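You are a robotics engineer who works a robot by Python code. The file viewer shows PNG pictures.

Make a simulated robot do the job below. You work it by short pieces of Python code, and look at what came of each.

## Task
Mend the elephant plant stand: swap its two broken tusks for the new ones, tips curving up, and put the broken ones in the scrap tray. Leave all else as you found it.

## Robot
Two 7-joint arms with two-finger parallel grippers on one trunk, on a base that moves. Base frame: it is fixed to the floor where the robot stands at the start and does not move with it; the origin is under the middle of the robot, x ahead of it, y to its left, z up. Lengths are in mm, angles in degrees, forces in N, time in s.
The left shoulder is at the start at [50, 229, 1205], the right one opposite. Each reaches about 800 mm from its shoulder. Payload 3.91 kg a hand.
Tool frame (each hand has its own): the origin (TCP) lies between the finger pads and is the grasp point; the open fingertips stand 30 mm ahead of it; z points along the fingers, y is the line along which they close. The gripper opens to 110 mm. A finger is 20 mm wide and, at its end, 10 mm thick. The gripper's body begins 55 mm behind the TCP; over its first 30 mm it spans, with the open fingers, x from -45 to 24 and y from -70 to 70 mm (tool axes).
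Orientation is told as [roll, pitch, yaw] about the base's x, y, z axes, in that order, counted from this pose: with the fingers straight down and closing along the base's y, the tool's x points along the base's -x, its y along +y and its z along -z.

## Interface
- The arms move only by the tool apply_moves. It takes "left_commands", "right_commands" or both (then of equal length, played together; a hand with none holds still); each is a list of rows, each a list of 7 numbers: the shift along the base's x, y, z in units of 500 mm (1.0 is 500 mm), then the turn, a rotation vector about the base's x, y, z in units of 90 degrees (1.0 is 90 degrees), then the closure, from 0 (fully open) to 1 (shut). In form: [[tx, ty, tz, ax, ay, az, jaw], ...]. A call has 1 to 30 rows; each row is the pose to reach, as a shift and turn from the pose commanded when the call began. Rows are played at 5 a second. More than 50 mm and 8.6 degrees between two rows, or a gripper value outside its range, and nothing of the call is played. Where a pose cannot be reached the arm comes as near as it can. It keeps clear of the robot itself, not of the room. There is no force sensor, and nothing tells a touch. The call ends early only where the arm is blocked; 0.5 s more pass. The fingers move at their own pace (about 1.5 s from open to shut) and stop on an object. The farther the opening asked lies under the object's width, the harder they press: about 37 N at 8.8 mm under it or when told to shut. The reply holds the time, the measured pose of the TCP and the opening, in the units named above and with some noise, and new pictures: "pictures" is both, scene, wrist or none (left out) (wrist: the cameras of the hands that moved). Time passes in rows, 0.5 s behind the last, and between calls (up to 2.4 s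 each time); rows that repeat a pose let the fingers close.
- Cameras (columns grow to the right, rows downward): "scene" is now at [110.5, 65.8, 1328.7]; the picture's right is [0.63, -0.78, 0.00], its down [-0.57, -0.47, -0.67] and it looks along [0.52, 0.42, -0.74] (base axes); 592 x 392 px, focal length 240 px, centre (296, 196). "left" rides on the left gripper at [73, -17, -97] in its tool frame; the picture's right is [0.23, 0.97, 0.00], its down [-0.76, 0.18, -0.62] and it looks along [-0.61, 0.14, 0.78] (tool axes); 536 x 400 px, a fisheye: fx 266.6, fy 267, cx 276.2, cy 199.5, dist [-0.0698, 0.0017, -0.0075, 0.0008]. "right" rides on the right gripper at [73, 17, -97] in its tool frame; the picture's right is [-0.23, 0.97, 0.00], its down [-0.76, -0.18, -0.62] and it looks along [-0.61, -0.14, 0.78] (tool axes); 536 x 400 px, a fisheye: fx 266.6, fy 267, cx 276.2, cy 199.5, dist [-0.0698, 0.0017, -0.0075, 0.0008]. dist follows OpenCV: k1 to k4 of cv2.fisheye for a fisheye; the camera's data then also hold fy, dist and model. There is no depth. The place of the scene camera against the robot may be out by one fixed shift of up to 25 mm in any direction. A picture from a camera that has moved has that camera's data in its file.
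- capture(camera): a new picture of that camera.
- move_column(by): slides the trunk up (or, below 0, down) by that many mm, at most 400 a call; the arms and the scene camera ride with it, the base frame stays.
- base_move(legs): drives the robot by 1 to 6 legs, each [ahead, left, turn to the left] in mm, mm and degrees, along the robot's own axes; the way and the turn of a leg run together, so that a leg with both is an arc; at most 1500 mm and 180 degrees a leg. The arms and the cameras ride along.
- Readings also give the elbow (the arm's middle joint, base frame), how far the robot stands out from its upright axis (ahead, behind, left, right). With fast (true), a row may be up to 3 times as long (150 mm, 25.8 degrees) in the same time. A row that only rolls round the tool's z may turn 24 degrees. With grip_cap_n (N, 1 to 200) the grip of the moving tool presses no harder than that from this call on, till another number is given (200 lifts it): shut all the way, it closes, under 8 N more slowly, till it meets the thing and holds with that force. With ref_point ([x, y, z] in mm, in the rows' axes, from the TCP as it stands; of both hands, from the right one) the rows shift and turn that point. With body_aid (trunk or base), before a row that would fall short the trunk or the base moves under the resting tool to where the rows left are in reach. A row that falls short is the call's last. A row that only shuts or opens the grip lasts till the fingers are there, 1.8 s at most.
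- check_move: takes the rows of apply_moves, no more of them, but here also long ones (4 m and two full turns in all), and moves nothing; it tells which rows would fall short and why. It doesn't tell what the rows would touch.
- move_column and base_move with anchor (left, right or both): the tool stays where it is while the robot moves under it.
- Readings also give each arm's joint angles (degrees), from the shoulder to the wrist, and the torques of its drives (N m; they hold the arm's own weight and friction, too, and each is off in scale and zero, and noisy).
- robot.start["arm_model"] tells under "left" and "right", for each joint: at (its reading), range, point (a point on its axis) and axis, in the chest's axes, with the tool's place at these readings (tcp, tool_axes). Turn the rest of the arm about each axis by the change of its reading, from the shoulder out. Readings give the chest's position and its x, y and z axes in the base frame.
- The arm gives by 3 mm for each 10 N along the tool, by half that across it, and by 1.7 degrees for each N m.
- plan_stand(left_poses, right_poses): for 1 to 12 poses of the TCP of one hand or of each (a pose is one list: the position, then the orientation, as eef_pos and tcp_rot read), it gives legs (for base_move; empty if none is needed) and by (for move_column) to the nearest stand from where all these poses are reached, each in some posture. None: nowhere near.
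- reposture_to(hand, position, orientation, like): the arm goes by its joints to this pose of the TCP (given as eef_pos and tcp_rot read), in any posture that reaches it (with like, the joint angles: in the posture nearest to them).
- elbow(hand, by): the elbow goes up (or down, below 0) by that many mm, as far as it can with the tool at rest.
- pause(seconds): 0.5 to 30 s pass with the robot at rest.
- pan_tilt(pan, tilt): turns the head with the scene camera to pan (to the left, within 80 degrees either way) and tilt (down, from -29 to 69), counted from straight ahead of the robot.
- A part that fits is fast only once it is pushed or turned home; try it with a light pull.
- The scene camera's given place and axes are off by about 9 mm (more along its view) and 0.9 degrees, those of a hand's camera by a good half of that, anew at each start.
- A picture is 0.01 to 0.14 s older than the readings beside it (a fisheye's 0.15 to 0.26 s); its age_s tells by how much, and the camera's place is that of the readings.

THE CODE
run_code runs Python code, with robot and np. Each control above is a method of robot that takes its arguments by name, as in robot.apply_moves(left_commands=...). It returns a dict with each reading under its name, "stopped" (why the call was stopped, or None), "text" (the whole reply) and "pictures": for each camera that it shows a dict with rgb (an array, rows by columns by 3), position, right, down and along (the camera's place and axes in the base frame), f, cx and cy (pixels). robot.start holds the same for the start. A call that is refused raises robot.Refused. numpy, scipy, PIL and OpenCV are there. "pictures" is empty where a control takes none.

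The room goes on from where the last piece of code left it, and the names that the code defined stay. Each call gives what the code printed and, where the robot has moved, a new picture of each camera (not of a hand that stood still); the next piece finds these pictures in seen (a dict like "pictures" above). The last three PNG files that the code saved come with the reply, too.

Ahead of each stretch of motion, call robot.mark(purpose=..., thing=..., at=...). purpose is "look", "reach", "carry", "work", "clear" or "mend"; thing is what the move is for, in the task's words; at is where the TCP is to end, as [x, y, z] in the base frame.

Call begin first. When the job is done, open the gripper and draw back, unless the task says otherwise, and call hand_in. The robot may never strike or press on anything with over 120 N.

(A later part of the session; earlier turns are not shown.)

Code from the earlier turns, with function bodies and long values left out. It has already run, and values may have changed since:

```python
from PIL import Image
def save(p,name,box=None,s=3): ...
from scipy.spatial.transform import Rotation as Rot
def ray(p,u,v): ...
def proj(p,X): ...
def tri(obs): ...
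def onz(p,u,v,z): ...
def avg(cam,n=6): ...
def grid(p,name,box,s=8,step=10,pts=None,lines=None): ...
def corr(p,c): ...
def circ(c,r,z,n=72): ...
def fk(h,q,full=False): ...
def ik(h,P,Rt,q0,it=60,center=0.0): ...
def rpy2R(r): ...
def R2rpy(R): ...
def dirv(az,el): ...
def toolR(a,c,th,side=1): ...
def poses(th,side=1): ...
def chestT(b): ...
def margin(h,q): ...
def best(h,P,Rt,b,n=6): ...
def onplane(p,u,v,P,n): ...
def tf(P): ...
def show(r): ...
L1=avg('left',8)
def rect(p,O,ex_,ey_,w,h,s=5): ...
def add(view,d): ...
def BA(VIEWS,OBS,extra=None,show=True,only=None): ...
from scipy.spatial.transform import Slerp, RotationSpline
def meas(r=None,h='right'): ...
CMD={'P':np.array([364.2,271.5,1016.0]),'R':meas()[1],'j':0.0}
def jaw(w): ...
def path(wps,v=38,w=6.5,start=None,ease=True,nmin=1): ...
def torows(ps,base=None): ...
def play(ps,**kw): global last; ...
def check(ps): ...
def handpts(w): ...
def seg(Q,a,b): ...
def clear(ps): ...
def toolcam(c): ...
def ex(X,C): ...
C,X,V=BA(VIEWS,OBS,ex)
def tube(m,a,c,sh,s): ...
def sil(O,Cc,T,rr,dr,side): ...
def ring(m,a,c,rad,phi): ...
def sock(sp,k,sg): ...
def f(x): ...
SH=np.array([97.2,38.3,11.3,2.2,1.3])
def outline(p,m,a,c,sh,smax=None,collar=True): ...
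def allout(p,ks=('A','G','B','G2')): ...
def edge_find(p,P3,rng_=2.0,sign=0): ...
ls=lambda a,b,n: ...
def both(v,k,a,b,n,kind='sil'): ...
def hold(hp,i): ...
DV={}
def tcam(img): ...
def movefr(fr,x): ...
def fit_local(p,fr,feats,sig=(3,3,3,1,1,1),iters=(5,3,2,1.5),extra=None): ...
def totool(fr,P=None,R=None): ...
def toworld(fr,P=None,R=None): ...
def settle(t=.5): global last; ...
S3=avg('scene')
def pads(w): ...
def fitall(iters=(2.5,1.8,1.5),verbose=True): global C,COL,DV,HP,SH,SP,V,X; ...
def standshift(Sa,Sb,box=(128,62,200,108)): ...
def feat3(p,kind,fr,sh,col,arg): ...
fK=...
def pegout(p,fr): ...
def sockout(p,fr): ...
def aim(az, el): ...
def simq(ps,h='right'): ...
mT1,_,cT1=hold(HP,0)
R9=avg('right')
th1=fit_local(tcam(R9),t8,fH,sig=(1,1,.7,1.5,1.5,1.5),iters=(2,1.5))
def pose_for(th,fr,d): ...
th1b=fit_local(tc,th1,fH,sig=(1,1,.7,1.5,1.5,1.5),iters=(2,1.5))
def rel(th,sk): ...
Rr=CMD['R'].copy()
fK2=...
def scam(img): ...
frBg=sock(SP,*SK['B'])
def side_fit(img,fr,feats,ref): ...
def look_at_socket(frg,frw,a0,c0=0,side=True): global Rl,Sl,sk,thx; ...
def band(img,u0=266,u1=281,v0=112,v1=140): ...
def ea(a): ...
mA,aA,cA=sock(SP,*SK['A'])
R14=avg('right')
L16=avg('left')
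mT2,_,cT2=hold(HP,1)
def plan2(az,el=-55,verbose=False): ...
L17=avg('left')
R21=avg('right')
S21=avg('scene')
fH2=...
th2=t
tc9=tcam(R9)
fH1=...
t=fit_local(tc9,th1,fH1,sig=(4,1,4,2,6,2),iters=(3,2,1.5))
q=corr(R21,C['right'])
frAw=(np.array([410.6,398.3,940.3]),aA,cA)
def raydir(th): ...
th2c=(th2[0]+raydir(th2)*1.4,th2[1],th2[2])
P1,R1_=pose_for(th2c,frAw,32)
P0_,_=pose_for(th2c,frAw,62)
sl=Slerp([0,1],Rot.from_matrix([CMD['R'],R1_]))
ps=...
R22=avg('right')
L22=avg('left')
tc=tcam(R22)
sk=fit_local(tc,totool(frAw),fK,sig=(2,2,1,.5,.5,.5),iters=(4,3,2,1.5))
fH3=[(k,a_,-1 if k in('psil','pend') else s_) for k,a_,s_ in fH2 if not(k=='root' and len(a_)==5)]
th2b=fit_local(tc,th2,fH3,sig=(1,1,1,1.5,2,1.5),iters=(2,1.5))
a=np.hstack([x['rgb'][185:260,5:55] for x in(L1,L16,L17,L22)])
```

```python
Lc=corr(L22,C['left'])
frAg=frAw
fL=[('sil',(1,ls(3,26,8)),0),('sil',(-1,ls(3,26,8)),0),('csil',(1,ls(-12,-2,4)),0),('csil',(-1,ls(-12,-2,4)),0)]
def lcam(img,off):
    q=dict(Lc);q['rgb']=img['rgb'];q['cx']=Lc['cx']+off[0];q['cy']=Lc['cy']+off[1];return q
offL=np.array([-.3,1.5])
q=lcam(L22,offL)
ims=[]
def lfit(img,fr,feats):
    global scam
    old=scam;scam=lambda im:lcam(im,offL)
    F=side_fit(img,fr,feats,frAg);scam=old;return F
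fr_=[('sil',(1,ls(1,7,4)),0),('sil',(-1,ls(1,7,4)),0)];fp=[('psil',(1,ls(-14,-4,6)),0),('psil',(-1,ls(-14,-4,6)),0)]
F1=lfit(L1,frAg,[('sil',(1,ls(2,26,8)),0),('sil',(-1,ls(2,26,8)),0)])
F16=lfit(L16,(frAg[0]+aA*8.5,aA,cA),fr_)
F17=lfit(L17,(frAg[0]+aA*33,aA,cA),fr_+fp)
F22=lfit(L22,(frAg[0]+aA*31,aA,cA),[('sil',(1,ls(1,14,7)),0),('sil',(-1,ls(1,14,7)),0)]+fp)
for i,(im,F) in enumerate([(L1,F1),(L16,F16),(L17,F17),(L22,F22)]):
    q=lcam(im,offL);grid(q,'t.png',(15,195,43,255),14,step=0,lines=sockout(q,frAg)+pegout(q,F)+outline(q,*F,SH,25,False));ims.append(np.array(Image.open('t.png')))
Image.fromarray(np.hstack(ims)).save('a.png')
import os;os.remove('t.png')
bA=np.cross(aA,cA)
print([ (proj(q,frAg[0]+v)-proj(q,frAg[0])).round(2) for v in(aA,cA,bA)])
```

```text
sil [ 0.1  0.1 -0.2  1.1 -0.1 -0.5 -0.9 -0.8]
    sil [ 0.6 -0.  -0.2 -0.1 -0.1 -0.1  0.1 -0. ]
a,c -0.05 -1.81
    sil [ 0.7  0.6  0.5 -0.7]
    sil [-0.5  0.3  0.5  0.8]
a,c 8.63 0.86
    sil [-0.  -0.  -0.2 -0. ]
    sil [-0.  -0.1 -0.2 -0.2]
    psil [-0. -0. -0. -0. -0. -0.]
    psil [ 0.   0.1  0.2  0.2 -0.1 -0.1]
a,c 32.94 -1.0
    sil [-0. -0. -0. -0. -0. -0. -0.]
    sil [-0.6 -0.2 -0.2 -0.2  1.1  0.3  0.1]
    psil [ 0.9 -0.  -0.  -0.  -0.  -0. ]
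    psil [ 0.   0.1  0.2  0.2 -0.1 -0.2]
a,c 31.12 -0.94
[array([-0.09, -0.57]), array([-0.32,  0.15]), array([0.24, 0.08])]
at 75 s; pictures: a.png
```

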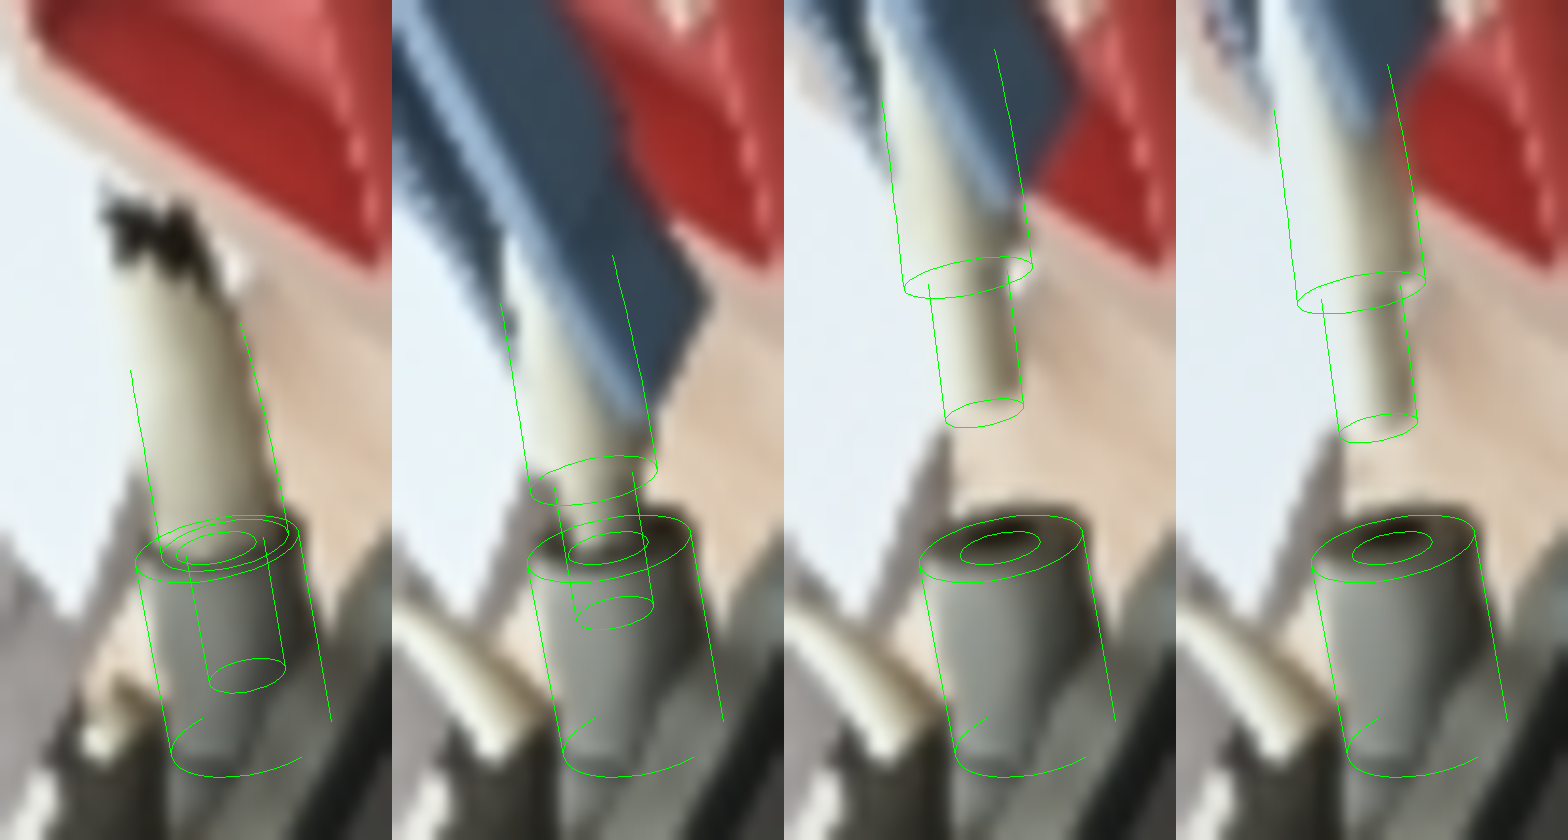

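```python
Rr=CMD['R'].copy();Pst=CMD['P'].copy();P2=Pst-aA*12+cA*0.5+bA*0.65
play([(Pst+(P2-Pst)*t,Rr,1) for t in(.35,.7,.92,1)]);settle()
def lookA(a0):
    global sk,Rl,Ll
    Rl=avg('right');Ll=avg('left');tc=tcam(Rl)
    sk=fit_local(tc,totool(frAw),fK2 if a0>18 else [f for f in fK2 if f[0]!='bore' and not(f[0]=='rim' and f[1][0]>90)],sig=(2,2,1,.5,.5,.5),iters=(4,3,2,1.5))
    rel(th2b,sk);print('mouth by readings',toworld(sk,*meas())[0].round(1));ea(aA)
    grid(tc,'a.png',(228,55,308,155),9,step=0,lines=sockout(tc,sk)+pegout(tc,th2b)+outline(tc,*th2b,SH,60,False))
    grid(tc,'c.png',(228,55,308,155),9,step=0)
    a=np.hstack([x['rgb'][200:250,15:45] for x in(L1,L16,Ll)]);save(a,'b.png',None,14)
    standshift(S3,avg('scene',3))
lookA(19)
```

```text
t 76.5 P [363.3 349.8 917.5] err [ 1.6 -1.3 -0.8] rot err [-0.29  0.08  0.09] w 19.1 q [70.8, 5.1, -104.0, 108.0, -20.7, -96.8, -80.5] tau [11.72, -1.5, 5.62, 2.3, -1.23, -0.39, -0.05] chest [32.9, 19.7, 1080.0]
t 77.0 P [363.2 349.7 917.7] err [ 1.5 -1.4 -0.6] [-0.29  0.18  0.19] w 19.1 tau [10.87, -2.03, 5.37, 1.59, -1.28, -0.4, 0.0]
right [0. 0. 0.]
left [0. 0. 0.]
delta [ 0.08 -1.02  0.67 -0.03  0.08  0.02] sd [0.21 0.13 0.85 0.43 0.42 0.48] rms 0.4
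peg end a,c,b [ 4.39  1.32 -0.53] root [20.89  1.26 -0.54] tilt c,b [-0.2 -0. ] roll 0.5
mouth by readings [411.8 398.4 939.4]
give along axis 0.21
scene [0. 0. 0.]
px shift top,base,bg1,bg2 [[0.17, 0.43], [4.24, -3.43], [0.11, 0.29], [-0.02, 0.05]]
at 77 s; pictures: scene, right, a.png, c.png, b.png
```

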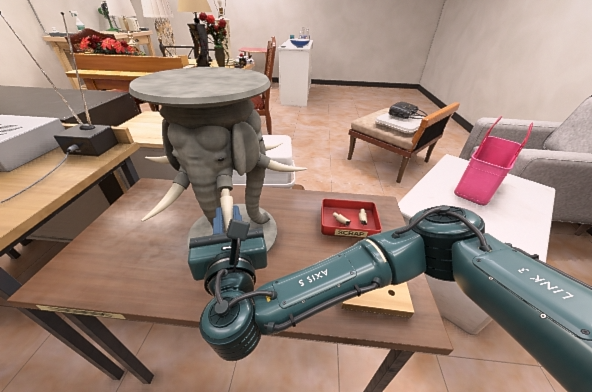

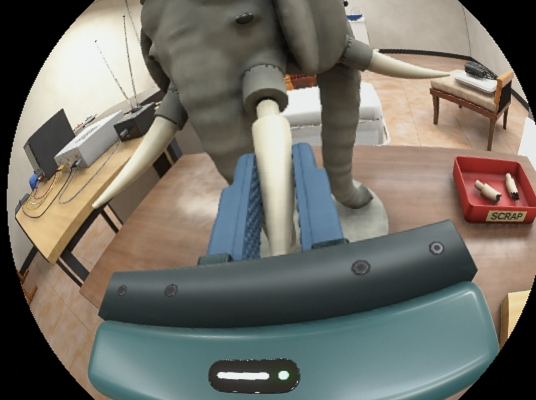

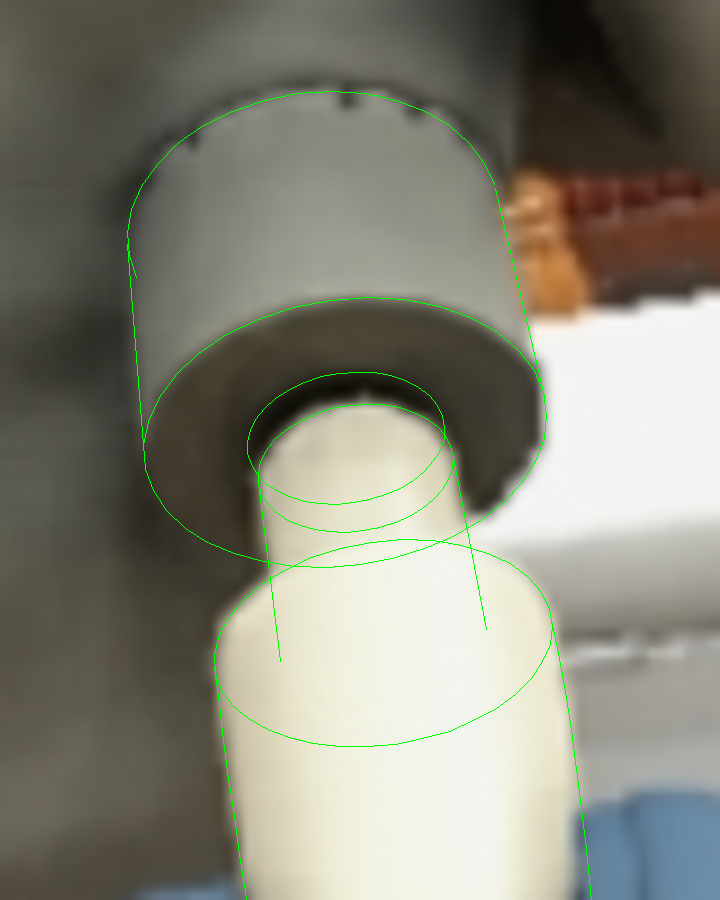

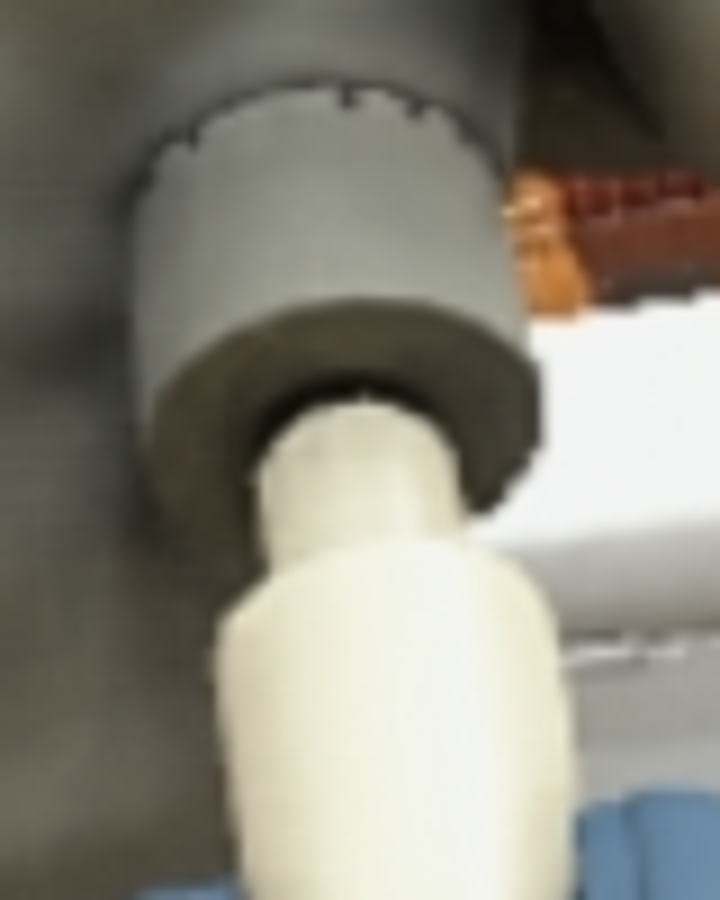

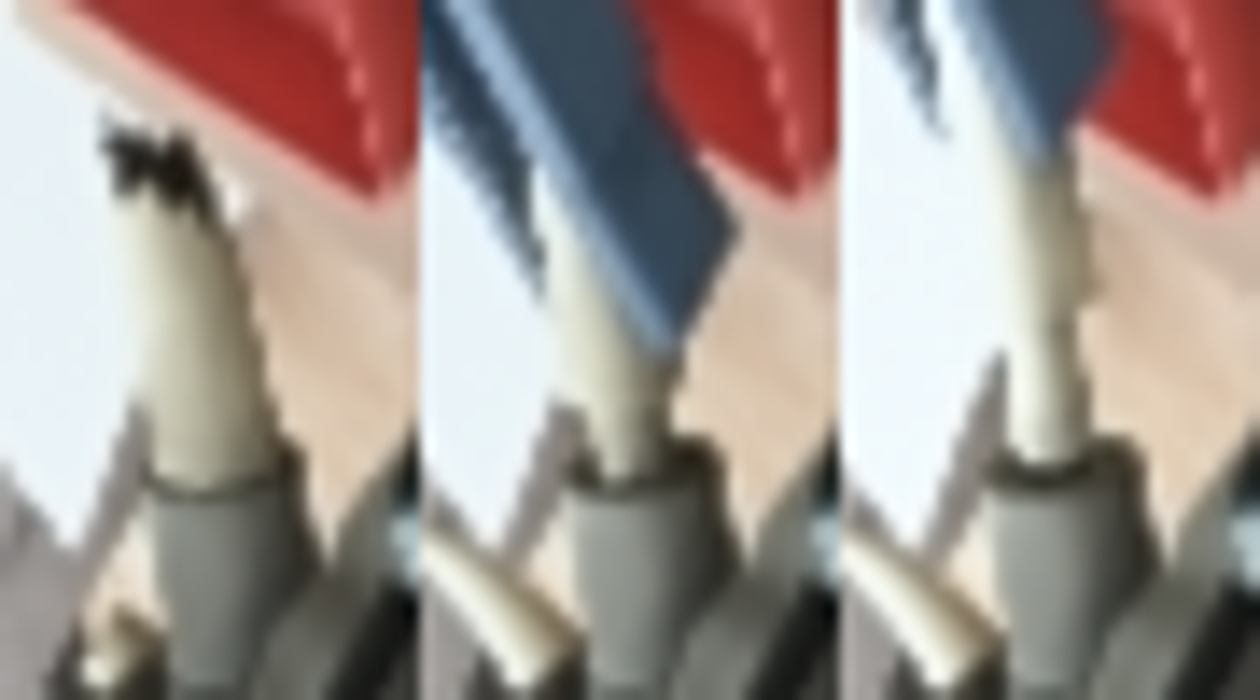

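```python
robot.mark(purpose='work',thing='second new tusk into its socket',at=(CMD['P']-aA*20).round().tolist())
Pin=CMD['P']+bA*0.6+cA*0.3
play([(Pin-aA*d,Rr,1) for d in(1,2.5,4,5.5,7,9)]);settle()
lookA(11)
```

```text
t 78.7 P [368.3 356.3 922.2] err [ 1.5 -0.6 -0.7] rot err [-0.09 -0.2  -0.11] w 19.1 q [71.3, 4.9, -103.4, 106.9, -20.4, -96.0, -80.7] tau [11.31, -1.87, 6.57, 1.89, -1.37, -0.2, -0.06] chest [33.0, 19.7, 1080.0]
t 79.2 P [368.3 356.2 922.4] err [ 1.5 -0.7 -0.5] [-0.11 -0.2  -0.11] w 19.1 tau [11.8, -1.95, 5.95, 1.9, -1.51, -0.25, 0.03]
right [0. 0. 0.]
left [0. 0. 0.]
delta [ 0.08 -1.05  0.39 -0.02 -0.13  0.01] sd [0.23 0.16 0.9  0.44 0.43 0.48] rms 0.45
peg end a,c,b [-4.85  1.49  0.05] root [11.65  1.36  0.04] tilt c,b [-0.4 -0. ] roll 0.5
mouth by readings [411.7 398.5 939.9]
give along axis -0.24
scene [0. 0. 0.]
px shift top,base,bg1,bg2 [[0.15, 0.41], [6.34, -6.84], [0.06, 0.25], [-0.0, 0.03]]
at 79 s; pictures: scene, right, a.png, c.png, b.png
```

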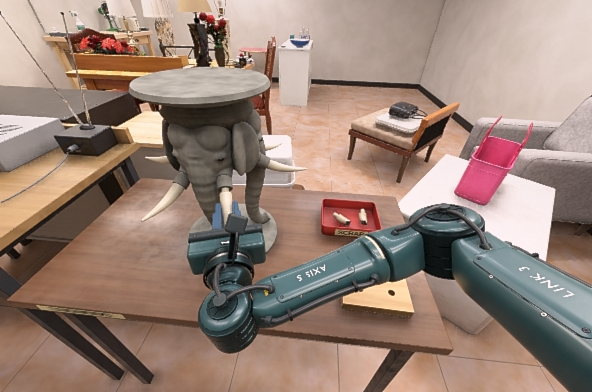

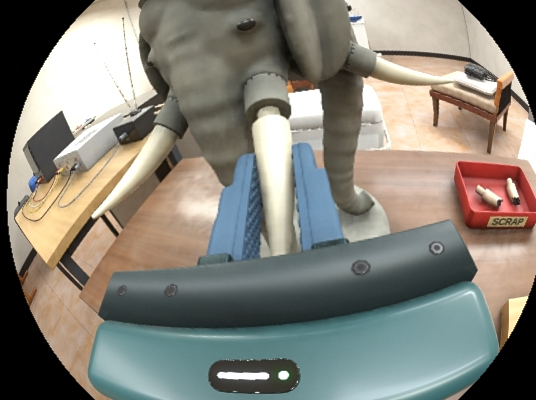

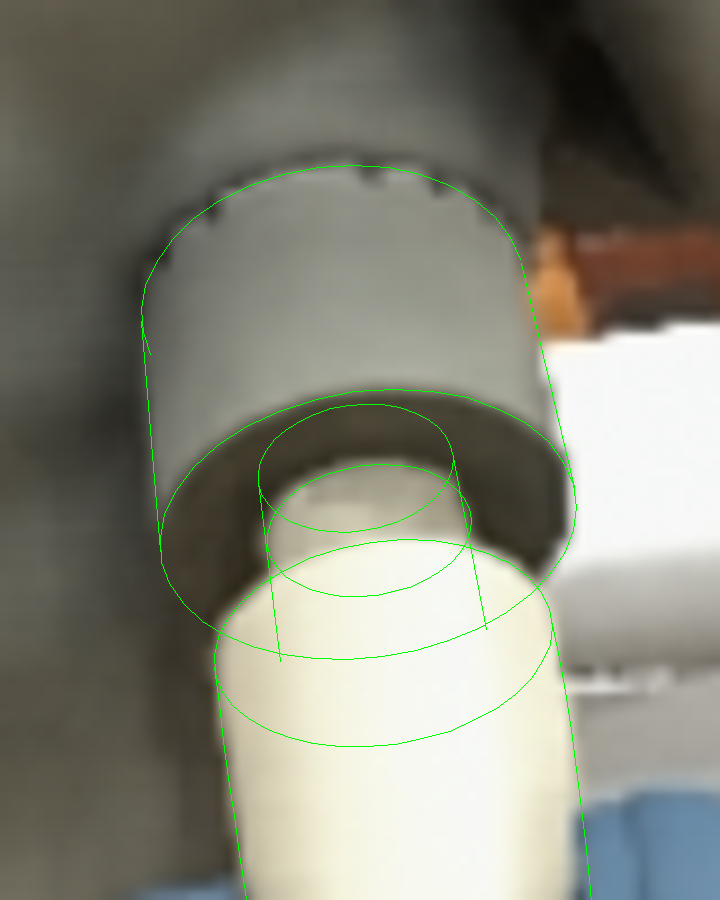

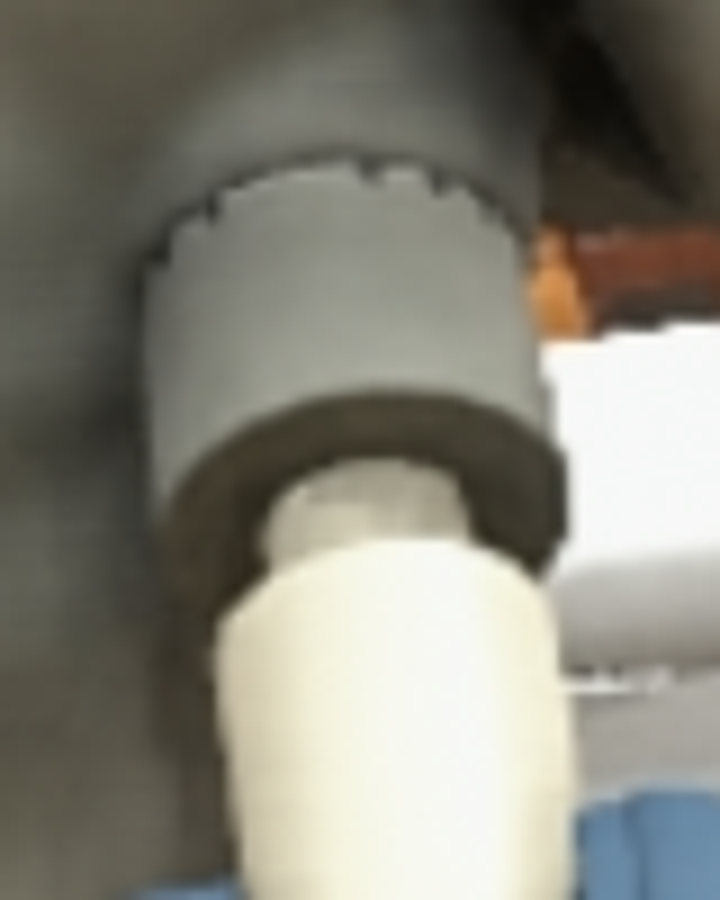

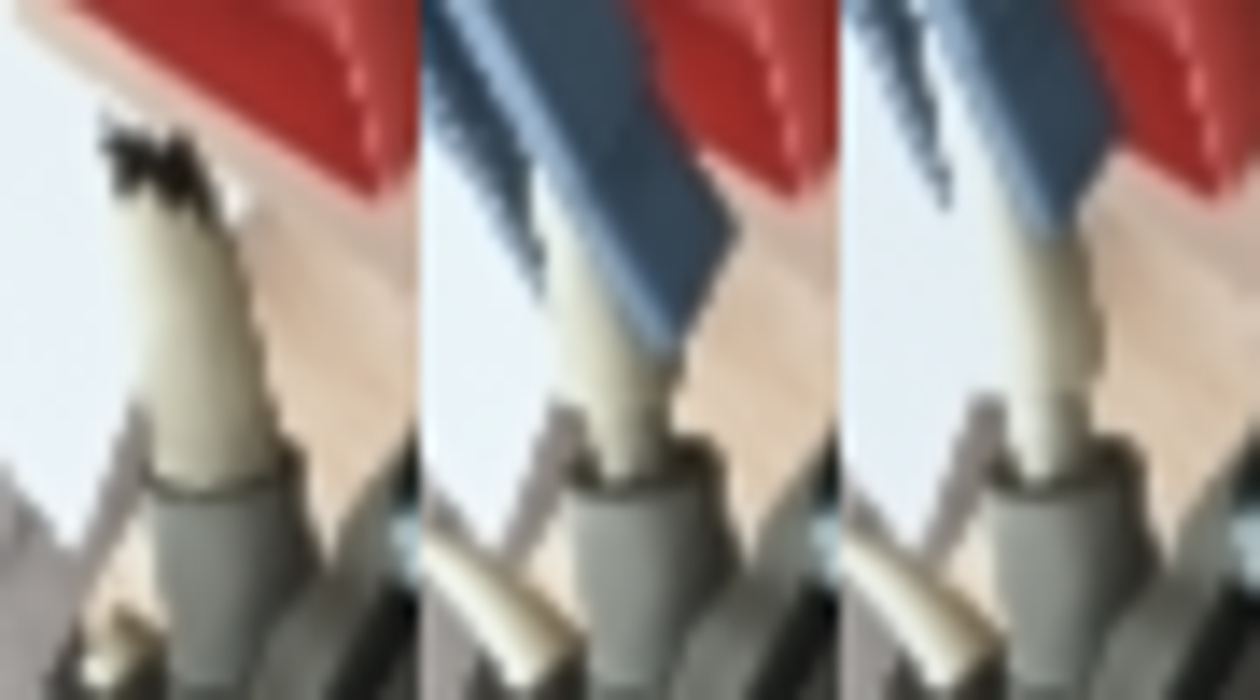

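```python
play([(Pin-aA*d,Rr,1) for d in(11,13.5,16,18,20,21.5,23,23.5)]);settle()
lookA(0)
band(R14);band(Rl,266,281,102,128)
```

```text
t 80.9 P [374.2 364.2 927.4] err [-1.6 -1.7 -2.5] rot err [-0.12  0.   -0.31] w 19.1 q [71.9, 4.7, -102.3, 105.5, -19.2, -94.7, -80.9] tau [14.75, -3.31, 9.05, 0.15, -2.39, 0.57, -0.25] chest [31.7, 18.7, 1081.1]
t 81.4 P [374.2 364.3 927.5] err [-1.6 -1.6 -2.4] [-0.14  0.   -0.31] w 19.1 tau [14.9, -3.02, 8.68, 0.46, -2.44, 0.62, -0.18]
right [0. 0. 0.]
left [0. 0. 0.]
delta [ 2.76 -0.95  2.22  0.11 -0.17 -0.06] sd [0.37 0.19 1.3  0.44 0.46 0.48] rms 0.6
peg end a,c,b [-16.43   0.13   0.18] root [ 0.07 -0.01  0.21] tilt c,b [-0.5  0.1] roll 0.5
mouth by readings [410.2 398.8 940.5]
give along axis 3.14
scene [0. 0. 0.]
px shift top,base,bg1,bg2 [[0.12, 0.57], [8.4, -13.84], [0.15, 0.49], [-0.06, 0.14]]
band [127.51 131.16] width 3.65
band [110.65 114.59] width 3.94
at 81 s; pictures: scene, right, a.png, c.png, b.png
```

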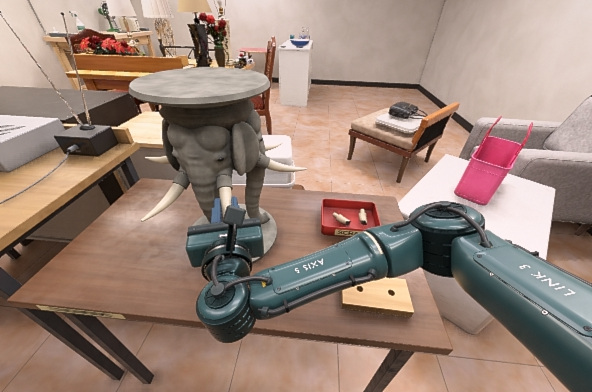

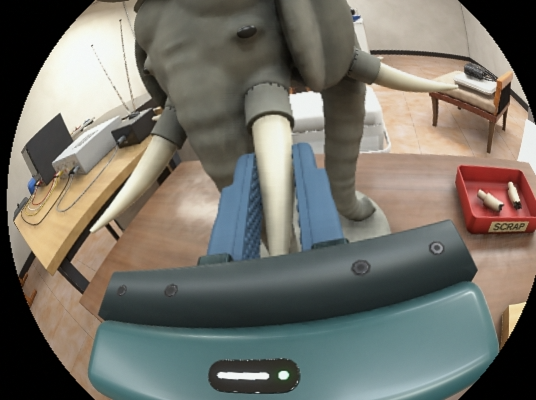

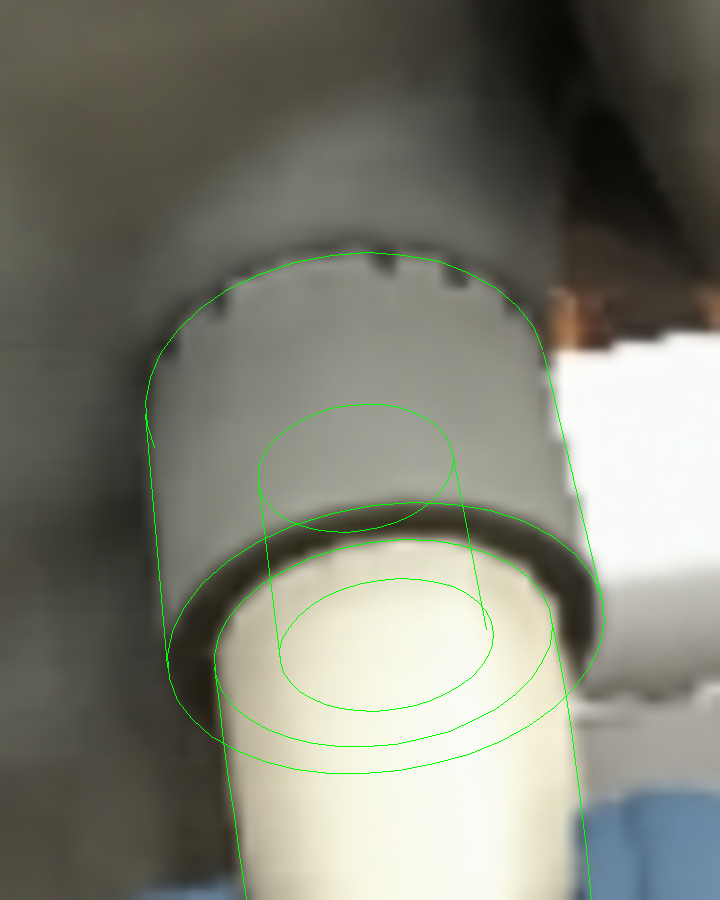

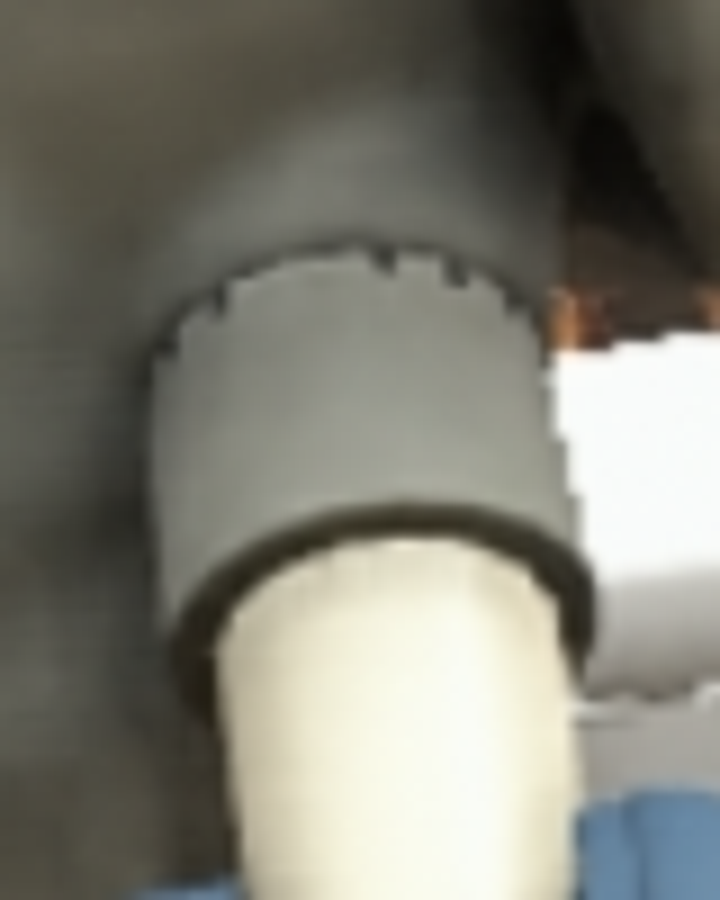

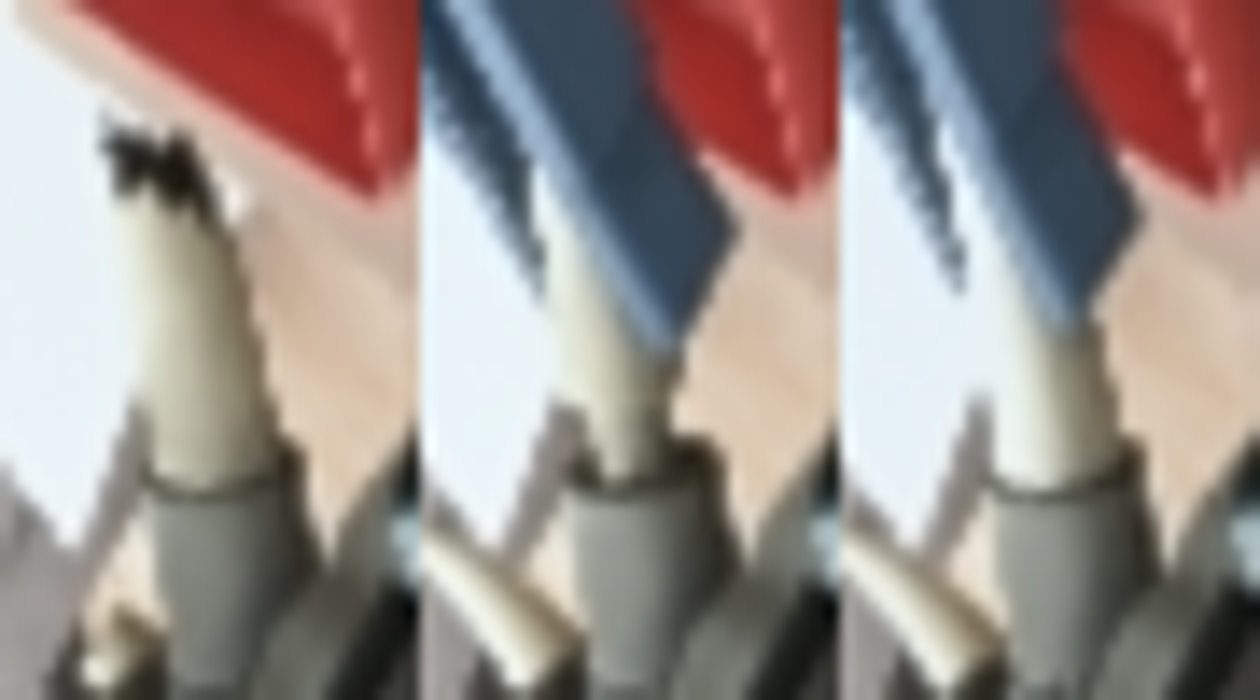

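```python
play([(Pin-aA*d,Rr,1) for d in(22,20,18.7,18.7)]);ea(aA)
Rb=avg('right');band(Rb,266,281,102,128)
```

```text
t 82.2 P [374.2 364.2 927.3] err [ 1.4  1.3 -0.3] rot err [-0.05  0.01 -0.31] w 19.1 q [71.8, 4.8, -102.3, 105.6, -19.5, -94.7, -81.0] tau [11.45, -3.83, 5.56, 2.61, -1.57, 0.29, -0.13] chest [32.4, 19.3, 1080.1]
give along axis -1.5
right [0. 0. 0.]
band [110.59 114.63] width 4.04
at 82 s; pictures: scene, right
```

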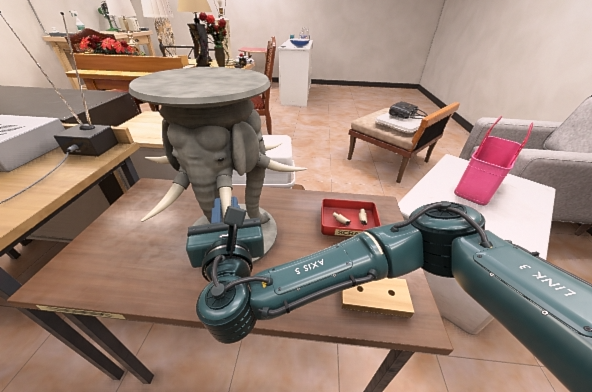

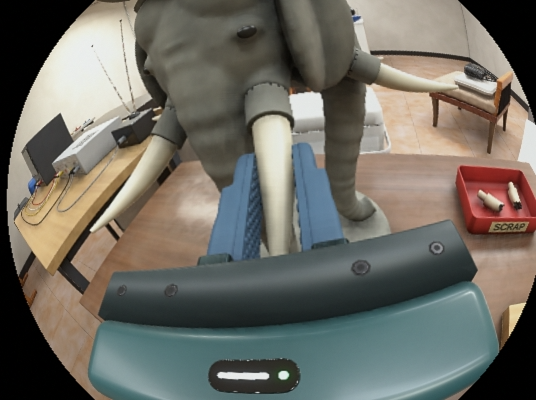

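```python
Pn=Pin-aA*20.3;zA=Rr[:,2]
out=Pn-zA*88
Rend=Rot.from_euler('z',18,degrees=True).as_matrix()@Rr
end=np.array([375,215,945.])
ps=path([(Pn-zA*50,Rr,jaw(42)),(out,Rr,jaw(42)),(out+[10,-35,4],Rot.from_euler('z',5,degrees=True).as_matrix()@Rr,jaw(60)),(end,Rend,0.0)],v=24,w=4,start=(Pn,Rr,jaw(42)))
check(ps);clear(ps[4:]);print([ (p.round().tolist(),round(110*(1-j))) for p,R,j in ps])
for x in simq(ps)[::2]:print(x)
# the tip's distance from the fingers along the way
tipA=tube(*frAw,SH,[SH[0]])[0][0]
print([ (R.T@(tipA-p)).round().tolist() for p,R,j in ps])
```

```text
every row is in reach
7 rows {'stand': (115, 0), 'table': (186, 0), 'A': (27, 0), 'G': (128, 0), 'G2': (242, 6), 'T1': (136, 6), 'T2': (175, 6), 'B': (166, 6)}
[([366.0, 356.0, 929.0], 42), ([351.0, 341.0, 929.0], 42), ([335.0, 326.0, 930.0], 42), ([318.0, 314.0, 930.0], 42), ([312.0, 295.0, 931.0], 46), ([318.0, 274.0, 933.0], 56), ([327.0, 256.0, 936.0], 69), ([340.0, 240.0, 939.0], 83), ([356.0, 226.0, 942.0], 96), ([368.0, 218.0, 944.0], 106), ([375.0, 215.0, 945.0], 110)]
([70, 5, -101, 107, -21, -96, -83], 0, 0)
([64, 5, -100, 114, -27, -101, -89], 0, 0)
([57, 7, -98, 121, -35, -104, -96], 0, 0)
([54, 19, -96, 132, -37, -95, -98], 0, 0)
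([54, 34, -94, 139, -35, -80, -96], 0, 0)
([55, 42, -92, 141, -33, -70, -94], 0, 0)
[[-5.0, 2.0, -30.0], [-5.0, 2.0, -9.0], [-5.0, 2.0, 13.0], [-5.0, 5.0, 34.0], [-5.0, -3.0, 52.0], [-8.0, -19.0, 63.0], [-11.0, -33.0, 73.0], [-14.0, -48.0, 81.0], [-17.0, -64.0, 87.0], [-19.0, -75.0, 91.0], [-20.0, -81.0, 92.0]]
at 82 s; pictures: scene
```

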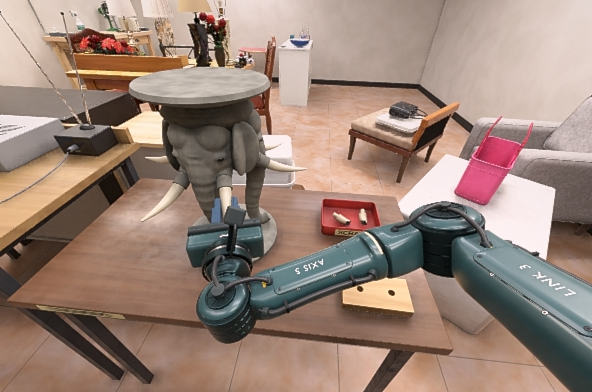

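```python
end=np.array([350,225,940.])
ps=path([(Pn-zA*50,Rr,jaw(42)),(out,Rr,jaw(42)),(out+[6,-35,4],Rr,jaw(62)),(end,Rr,0.0)],v=22,w=4,start=(Pn,Rr,jaw(42)))
check(ps);print([ (R.T@(tipA-p)).round().tolist() for p,R,j in ps])
robot.mark(purpose='clear',thing='second new tusk',at=end.tolist())
play([(Pn,Rr,1),(Pn,Rr,jaw(42))]+ps);settle(1.0)
RF=avg('right');SF=avg('scene');LF=avg('left')
q=corr(RF,C['right']);grid(q,'a.png',(60,0,400,170),4,step=0,lines=outline(q,*frAw,SH)+outline(q,*frBg,SH))
grid(SF,'b.png',(120,55,430,325),4,step=0)
standshift(S3,SF)
```

```text
every row is in reach
[[-5.0, 2.0, -30.0], [-5.0, 2.0, -9.0], [-5.0, 2.0, 12.0], [-5.0, 5.0, 32.0], [-5.0, -2.0, 51.0], [-8.0, -19.0, 63.0], [-10.0, -38.0, 72.0], [-13.0, -59.0, 75.0], [-15.0, -73.0, 74.0], [-16.0, -80.0, 74.0]]
t 85.3 P [349.5 225.8 941.4] err [-0.5  0.8  1.4] rot err [-0.26  0.19 -0.21] w 109.8 q [57.0, 21.3, -98.7, 135.4, -36.8, -104.5, -96.6] tau [8.33, -0.99, 3.61, 3.47, -1.3, -0.01, 0.09] chest [32.2, 19.2, 1079.6]
t 86.3 P [349.1 226.1 941.5] err [-0.9  1.1  1.5] [-0.17 -0.   -0.21] w 109.8 tau [8.14, -1.53, 4.71, 3.2, -1.2, -0.11, -0.02]
right [0. 0. 0.]
scene [0. 0. 0.]
left [0. 0. 0.]
px shift top,base,bg1,bg2 [[0.15, 0.27], [-0.26, 0.39], [0.03, 0.18], [-0.01, 0.04]]
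at 86 s; pictures: scene, right, a.png, b.png
```

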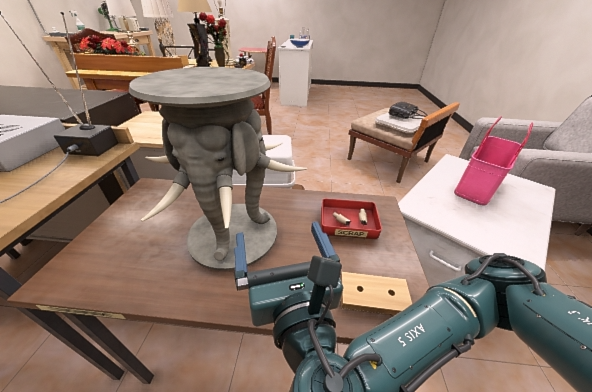

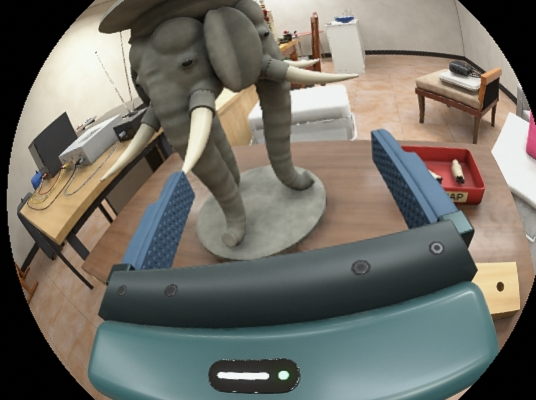

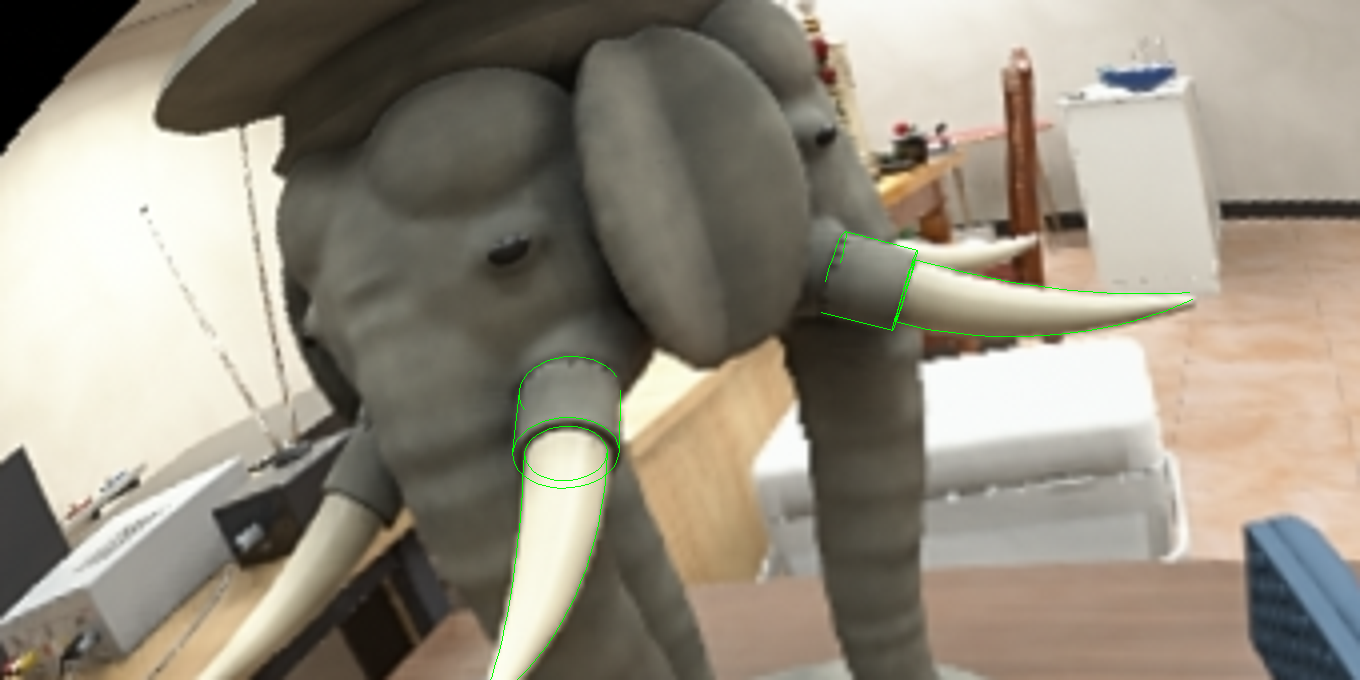

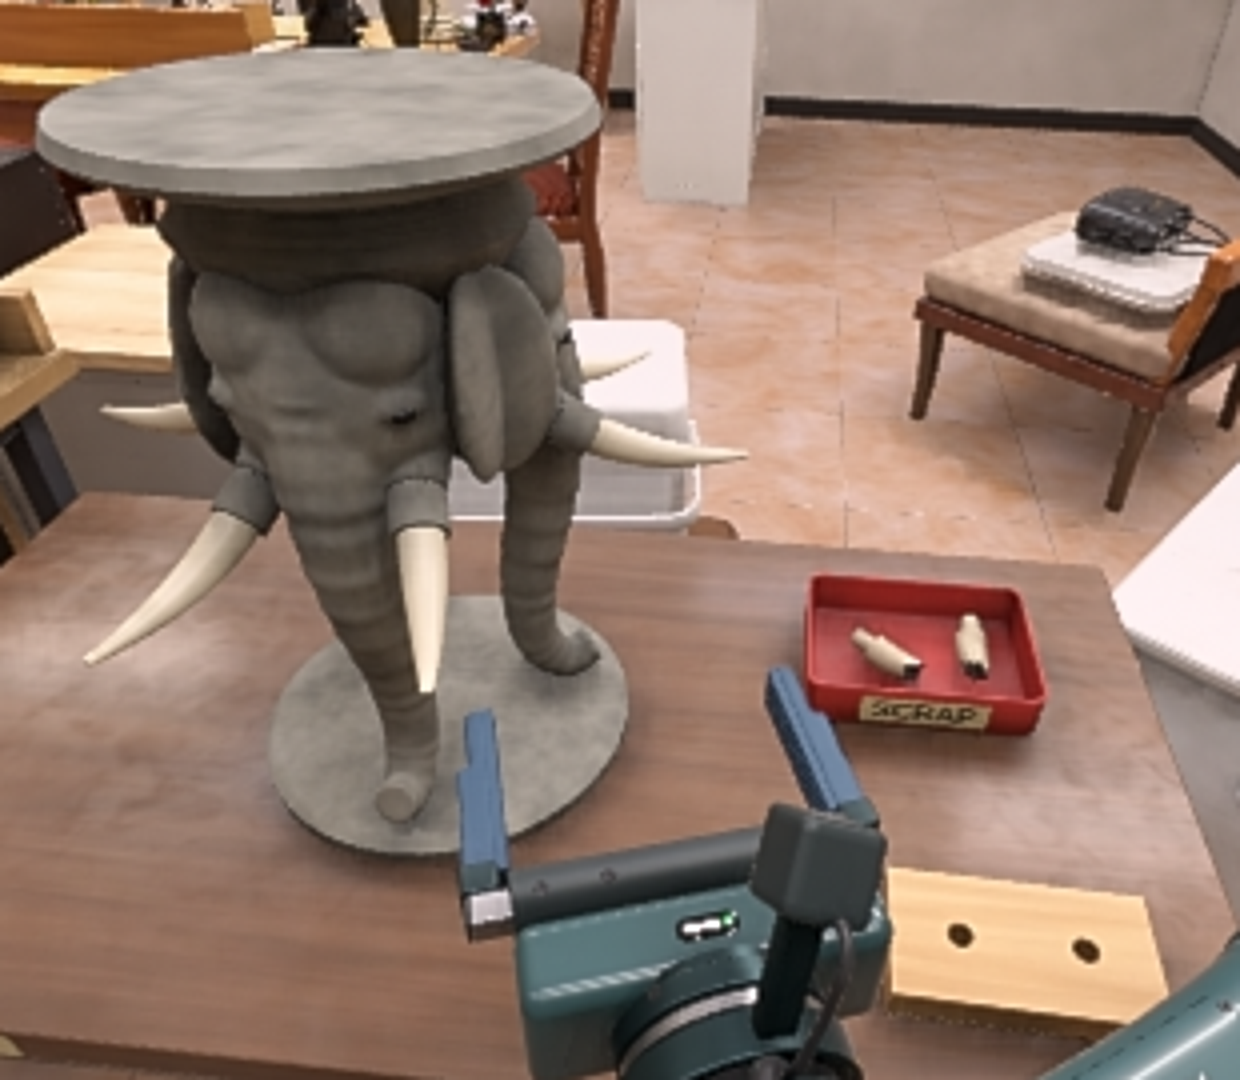

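```python
end2=np.array([405,180,955.])
ps=path([(end2,Rr,0.0)],v=24);check(ps);print(simq(ps)[-1])
robot.mark(purpose='clear',thing='elephant plant stand',at=end2.tolist())
play(ps)
SF2=avg('scene');standshift(S3,SF2)
grid(SF2,'a.png',(120,55,430,325),3,step=0)
```

```text
every row is in reach
([49, 39, -86, 143, -36, -90, -100], 0, 0)
t 87.7 P [403.8 180.1 956.2] err [-1.2  0.1  1.2] rot err [-0.15 -0.   -0.01] w 109.8 q [59.9, 38.4, -96.4, 143.2, -33.2, -95.4, -92.9] tau [7.44, 0.52, 3.82, 3.31, -1.32, -0.12, -0.02] chest [32.0, 19.2, 1079.6]
scene [0. 0. 0.]
px shift top,base,bg1,bg2 [[0.16, 0.28], [-0.39, 0.37], [0.07, 0.21], [0.0, 0.07]]
at 88 s; pictures: scene, right, a.png
```

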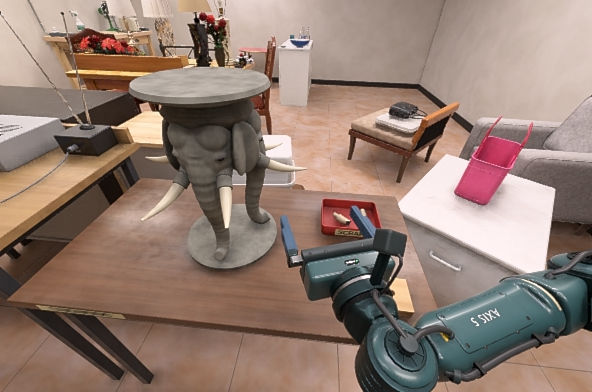

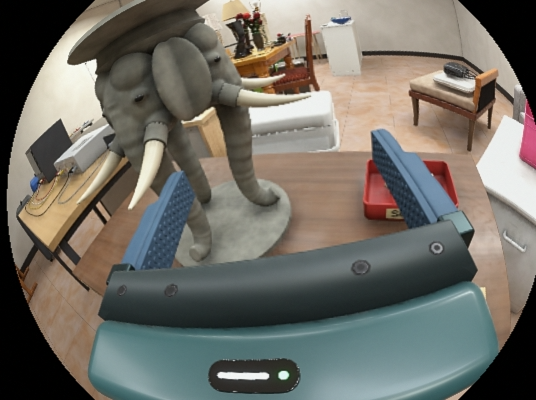

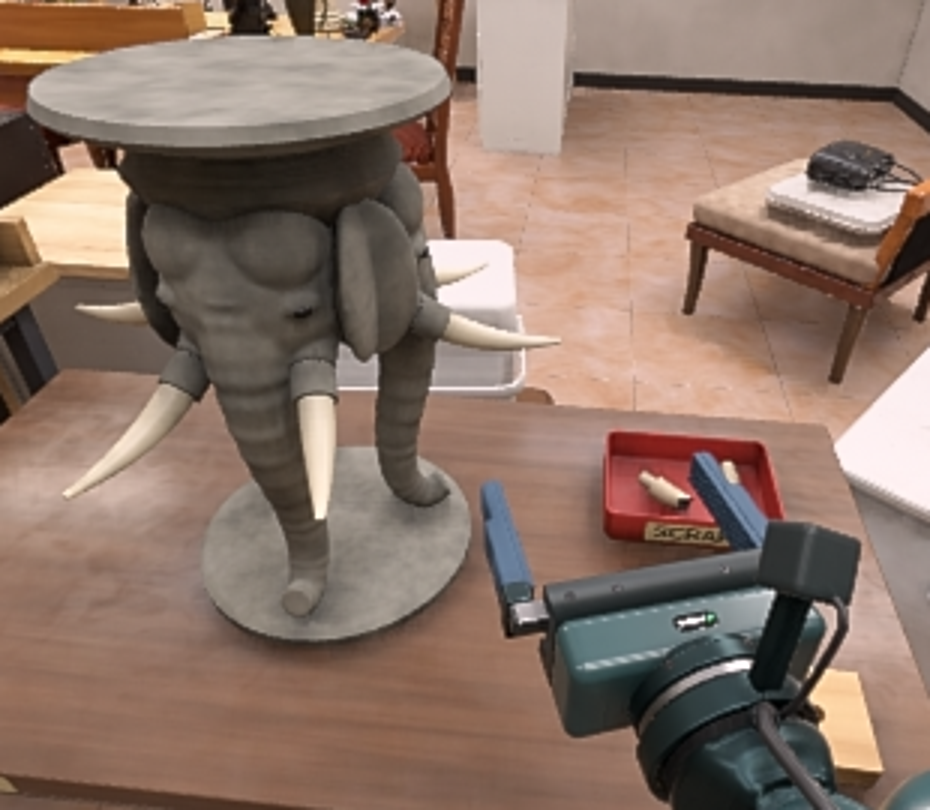

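Request:
hand_in()

```text
Handed in.
```

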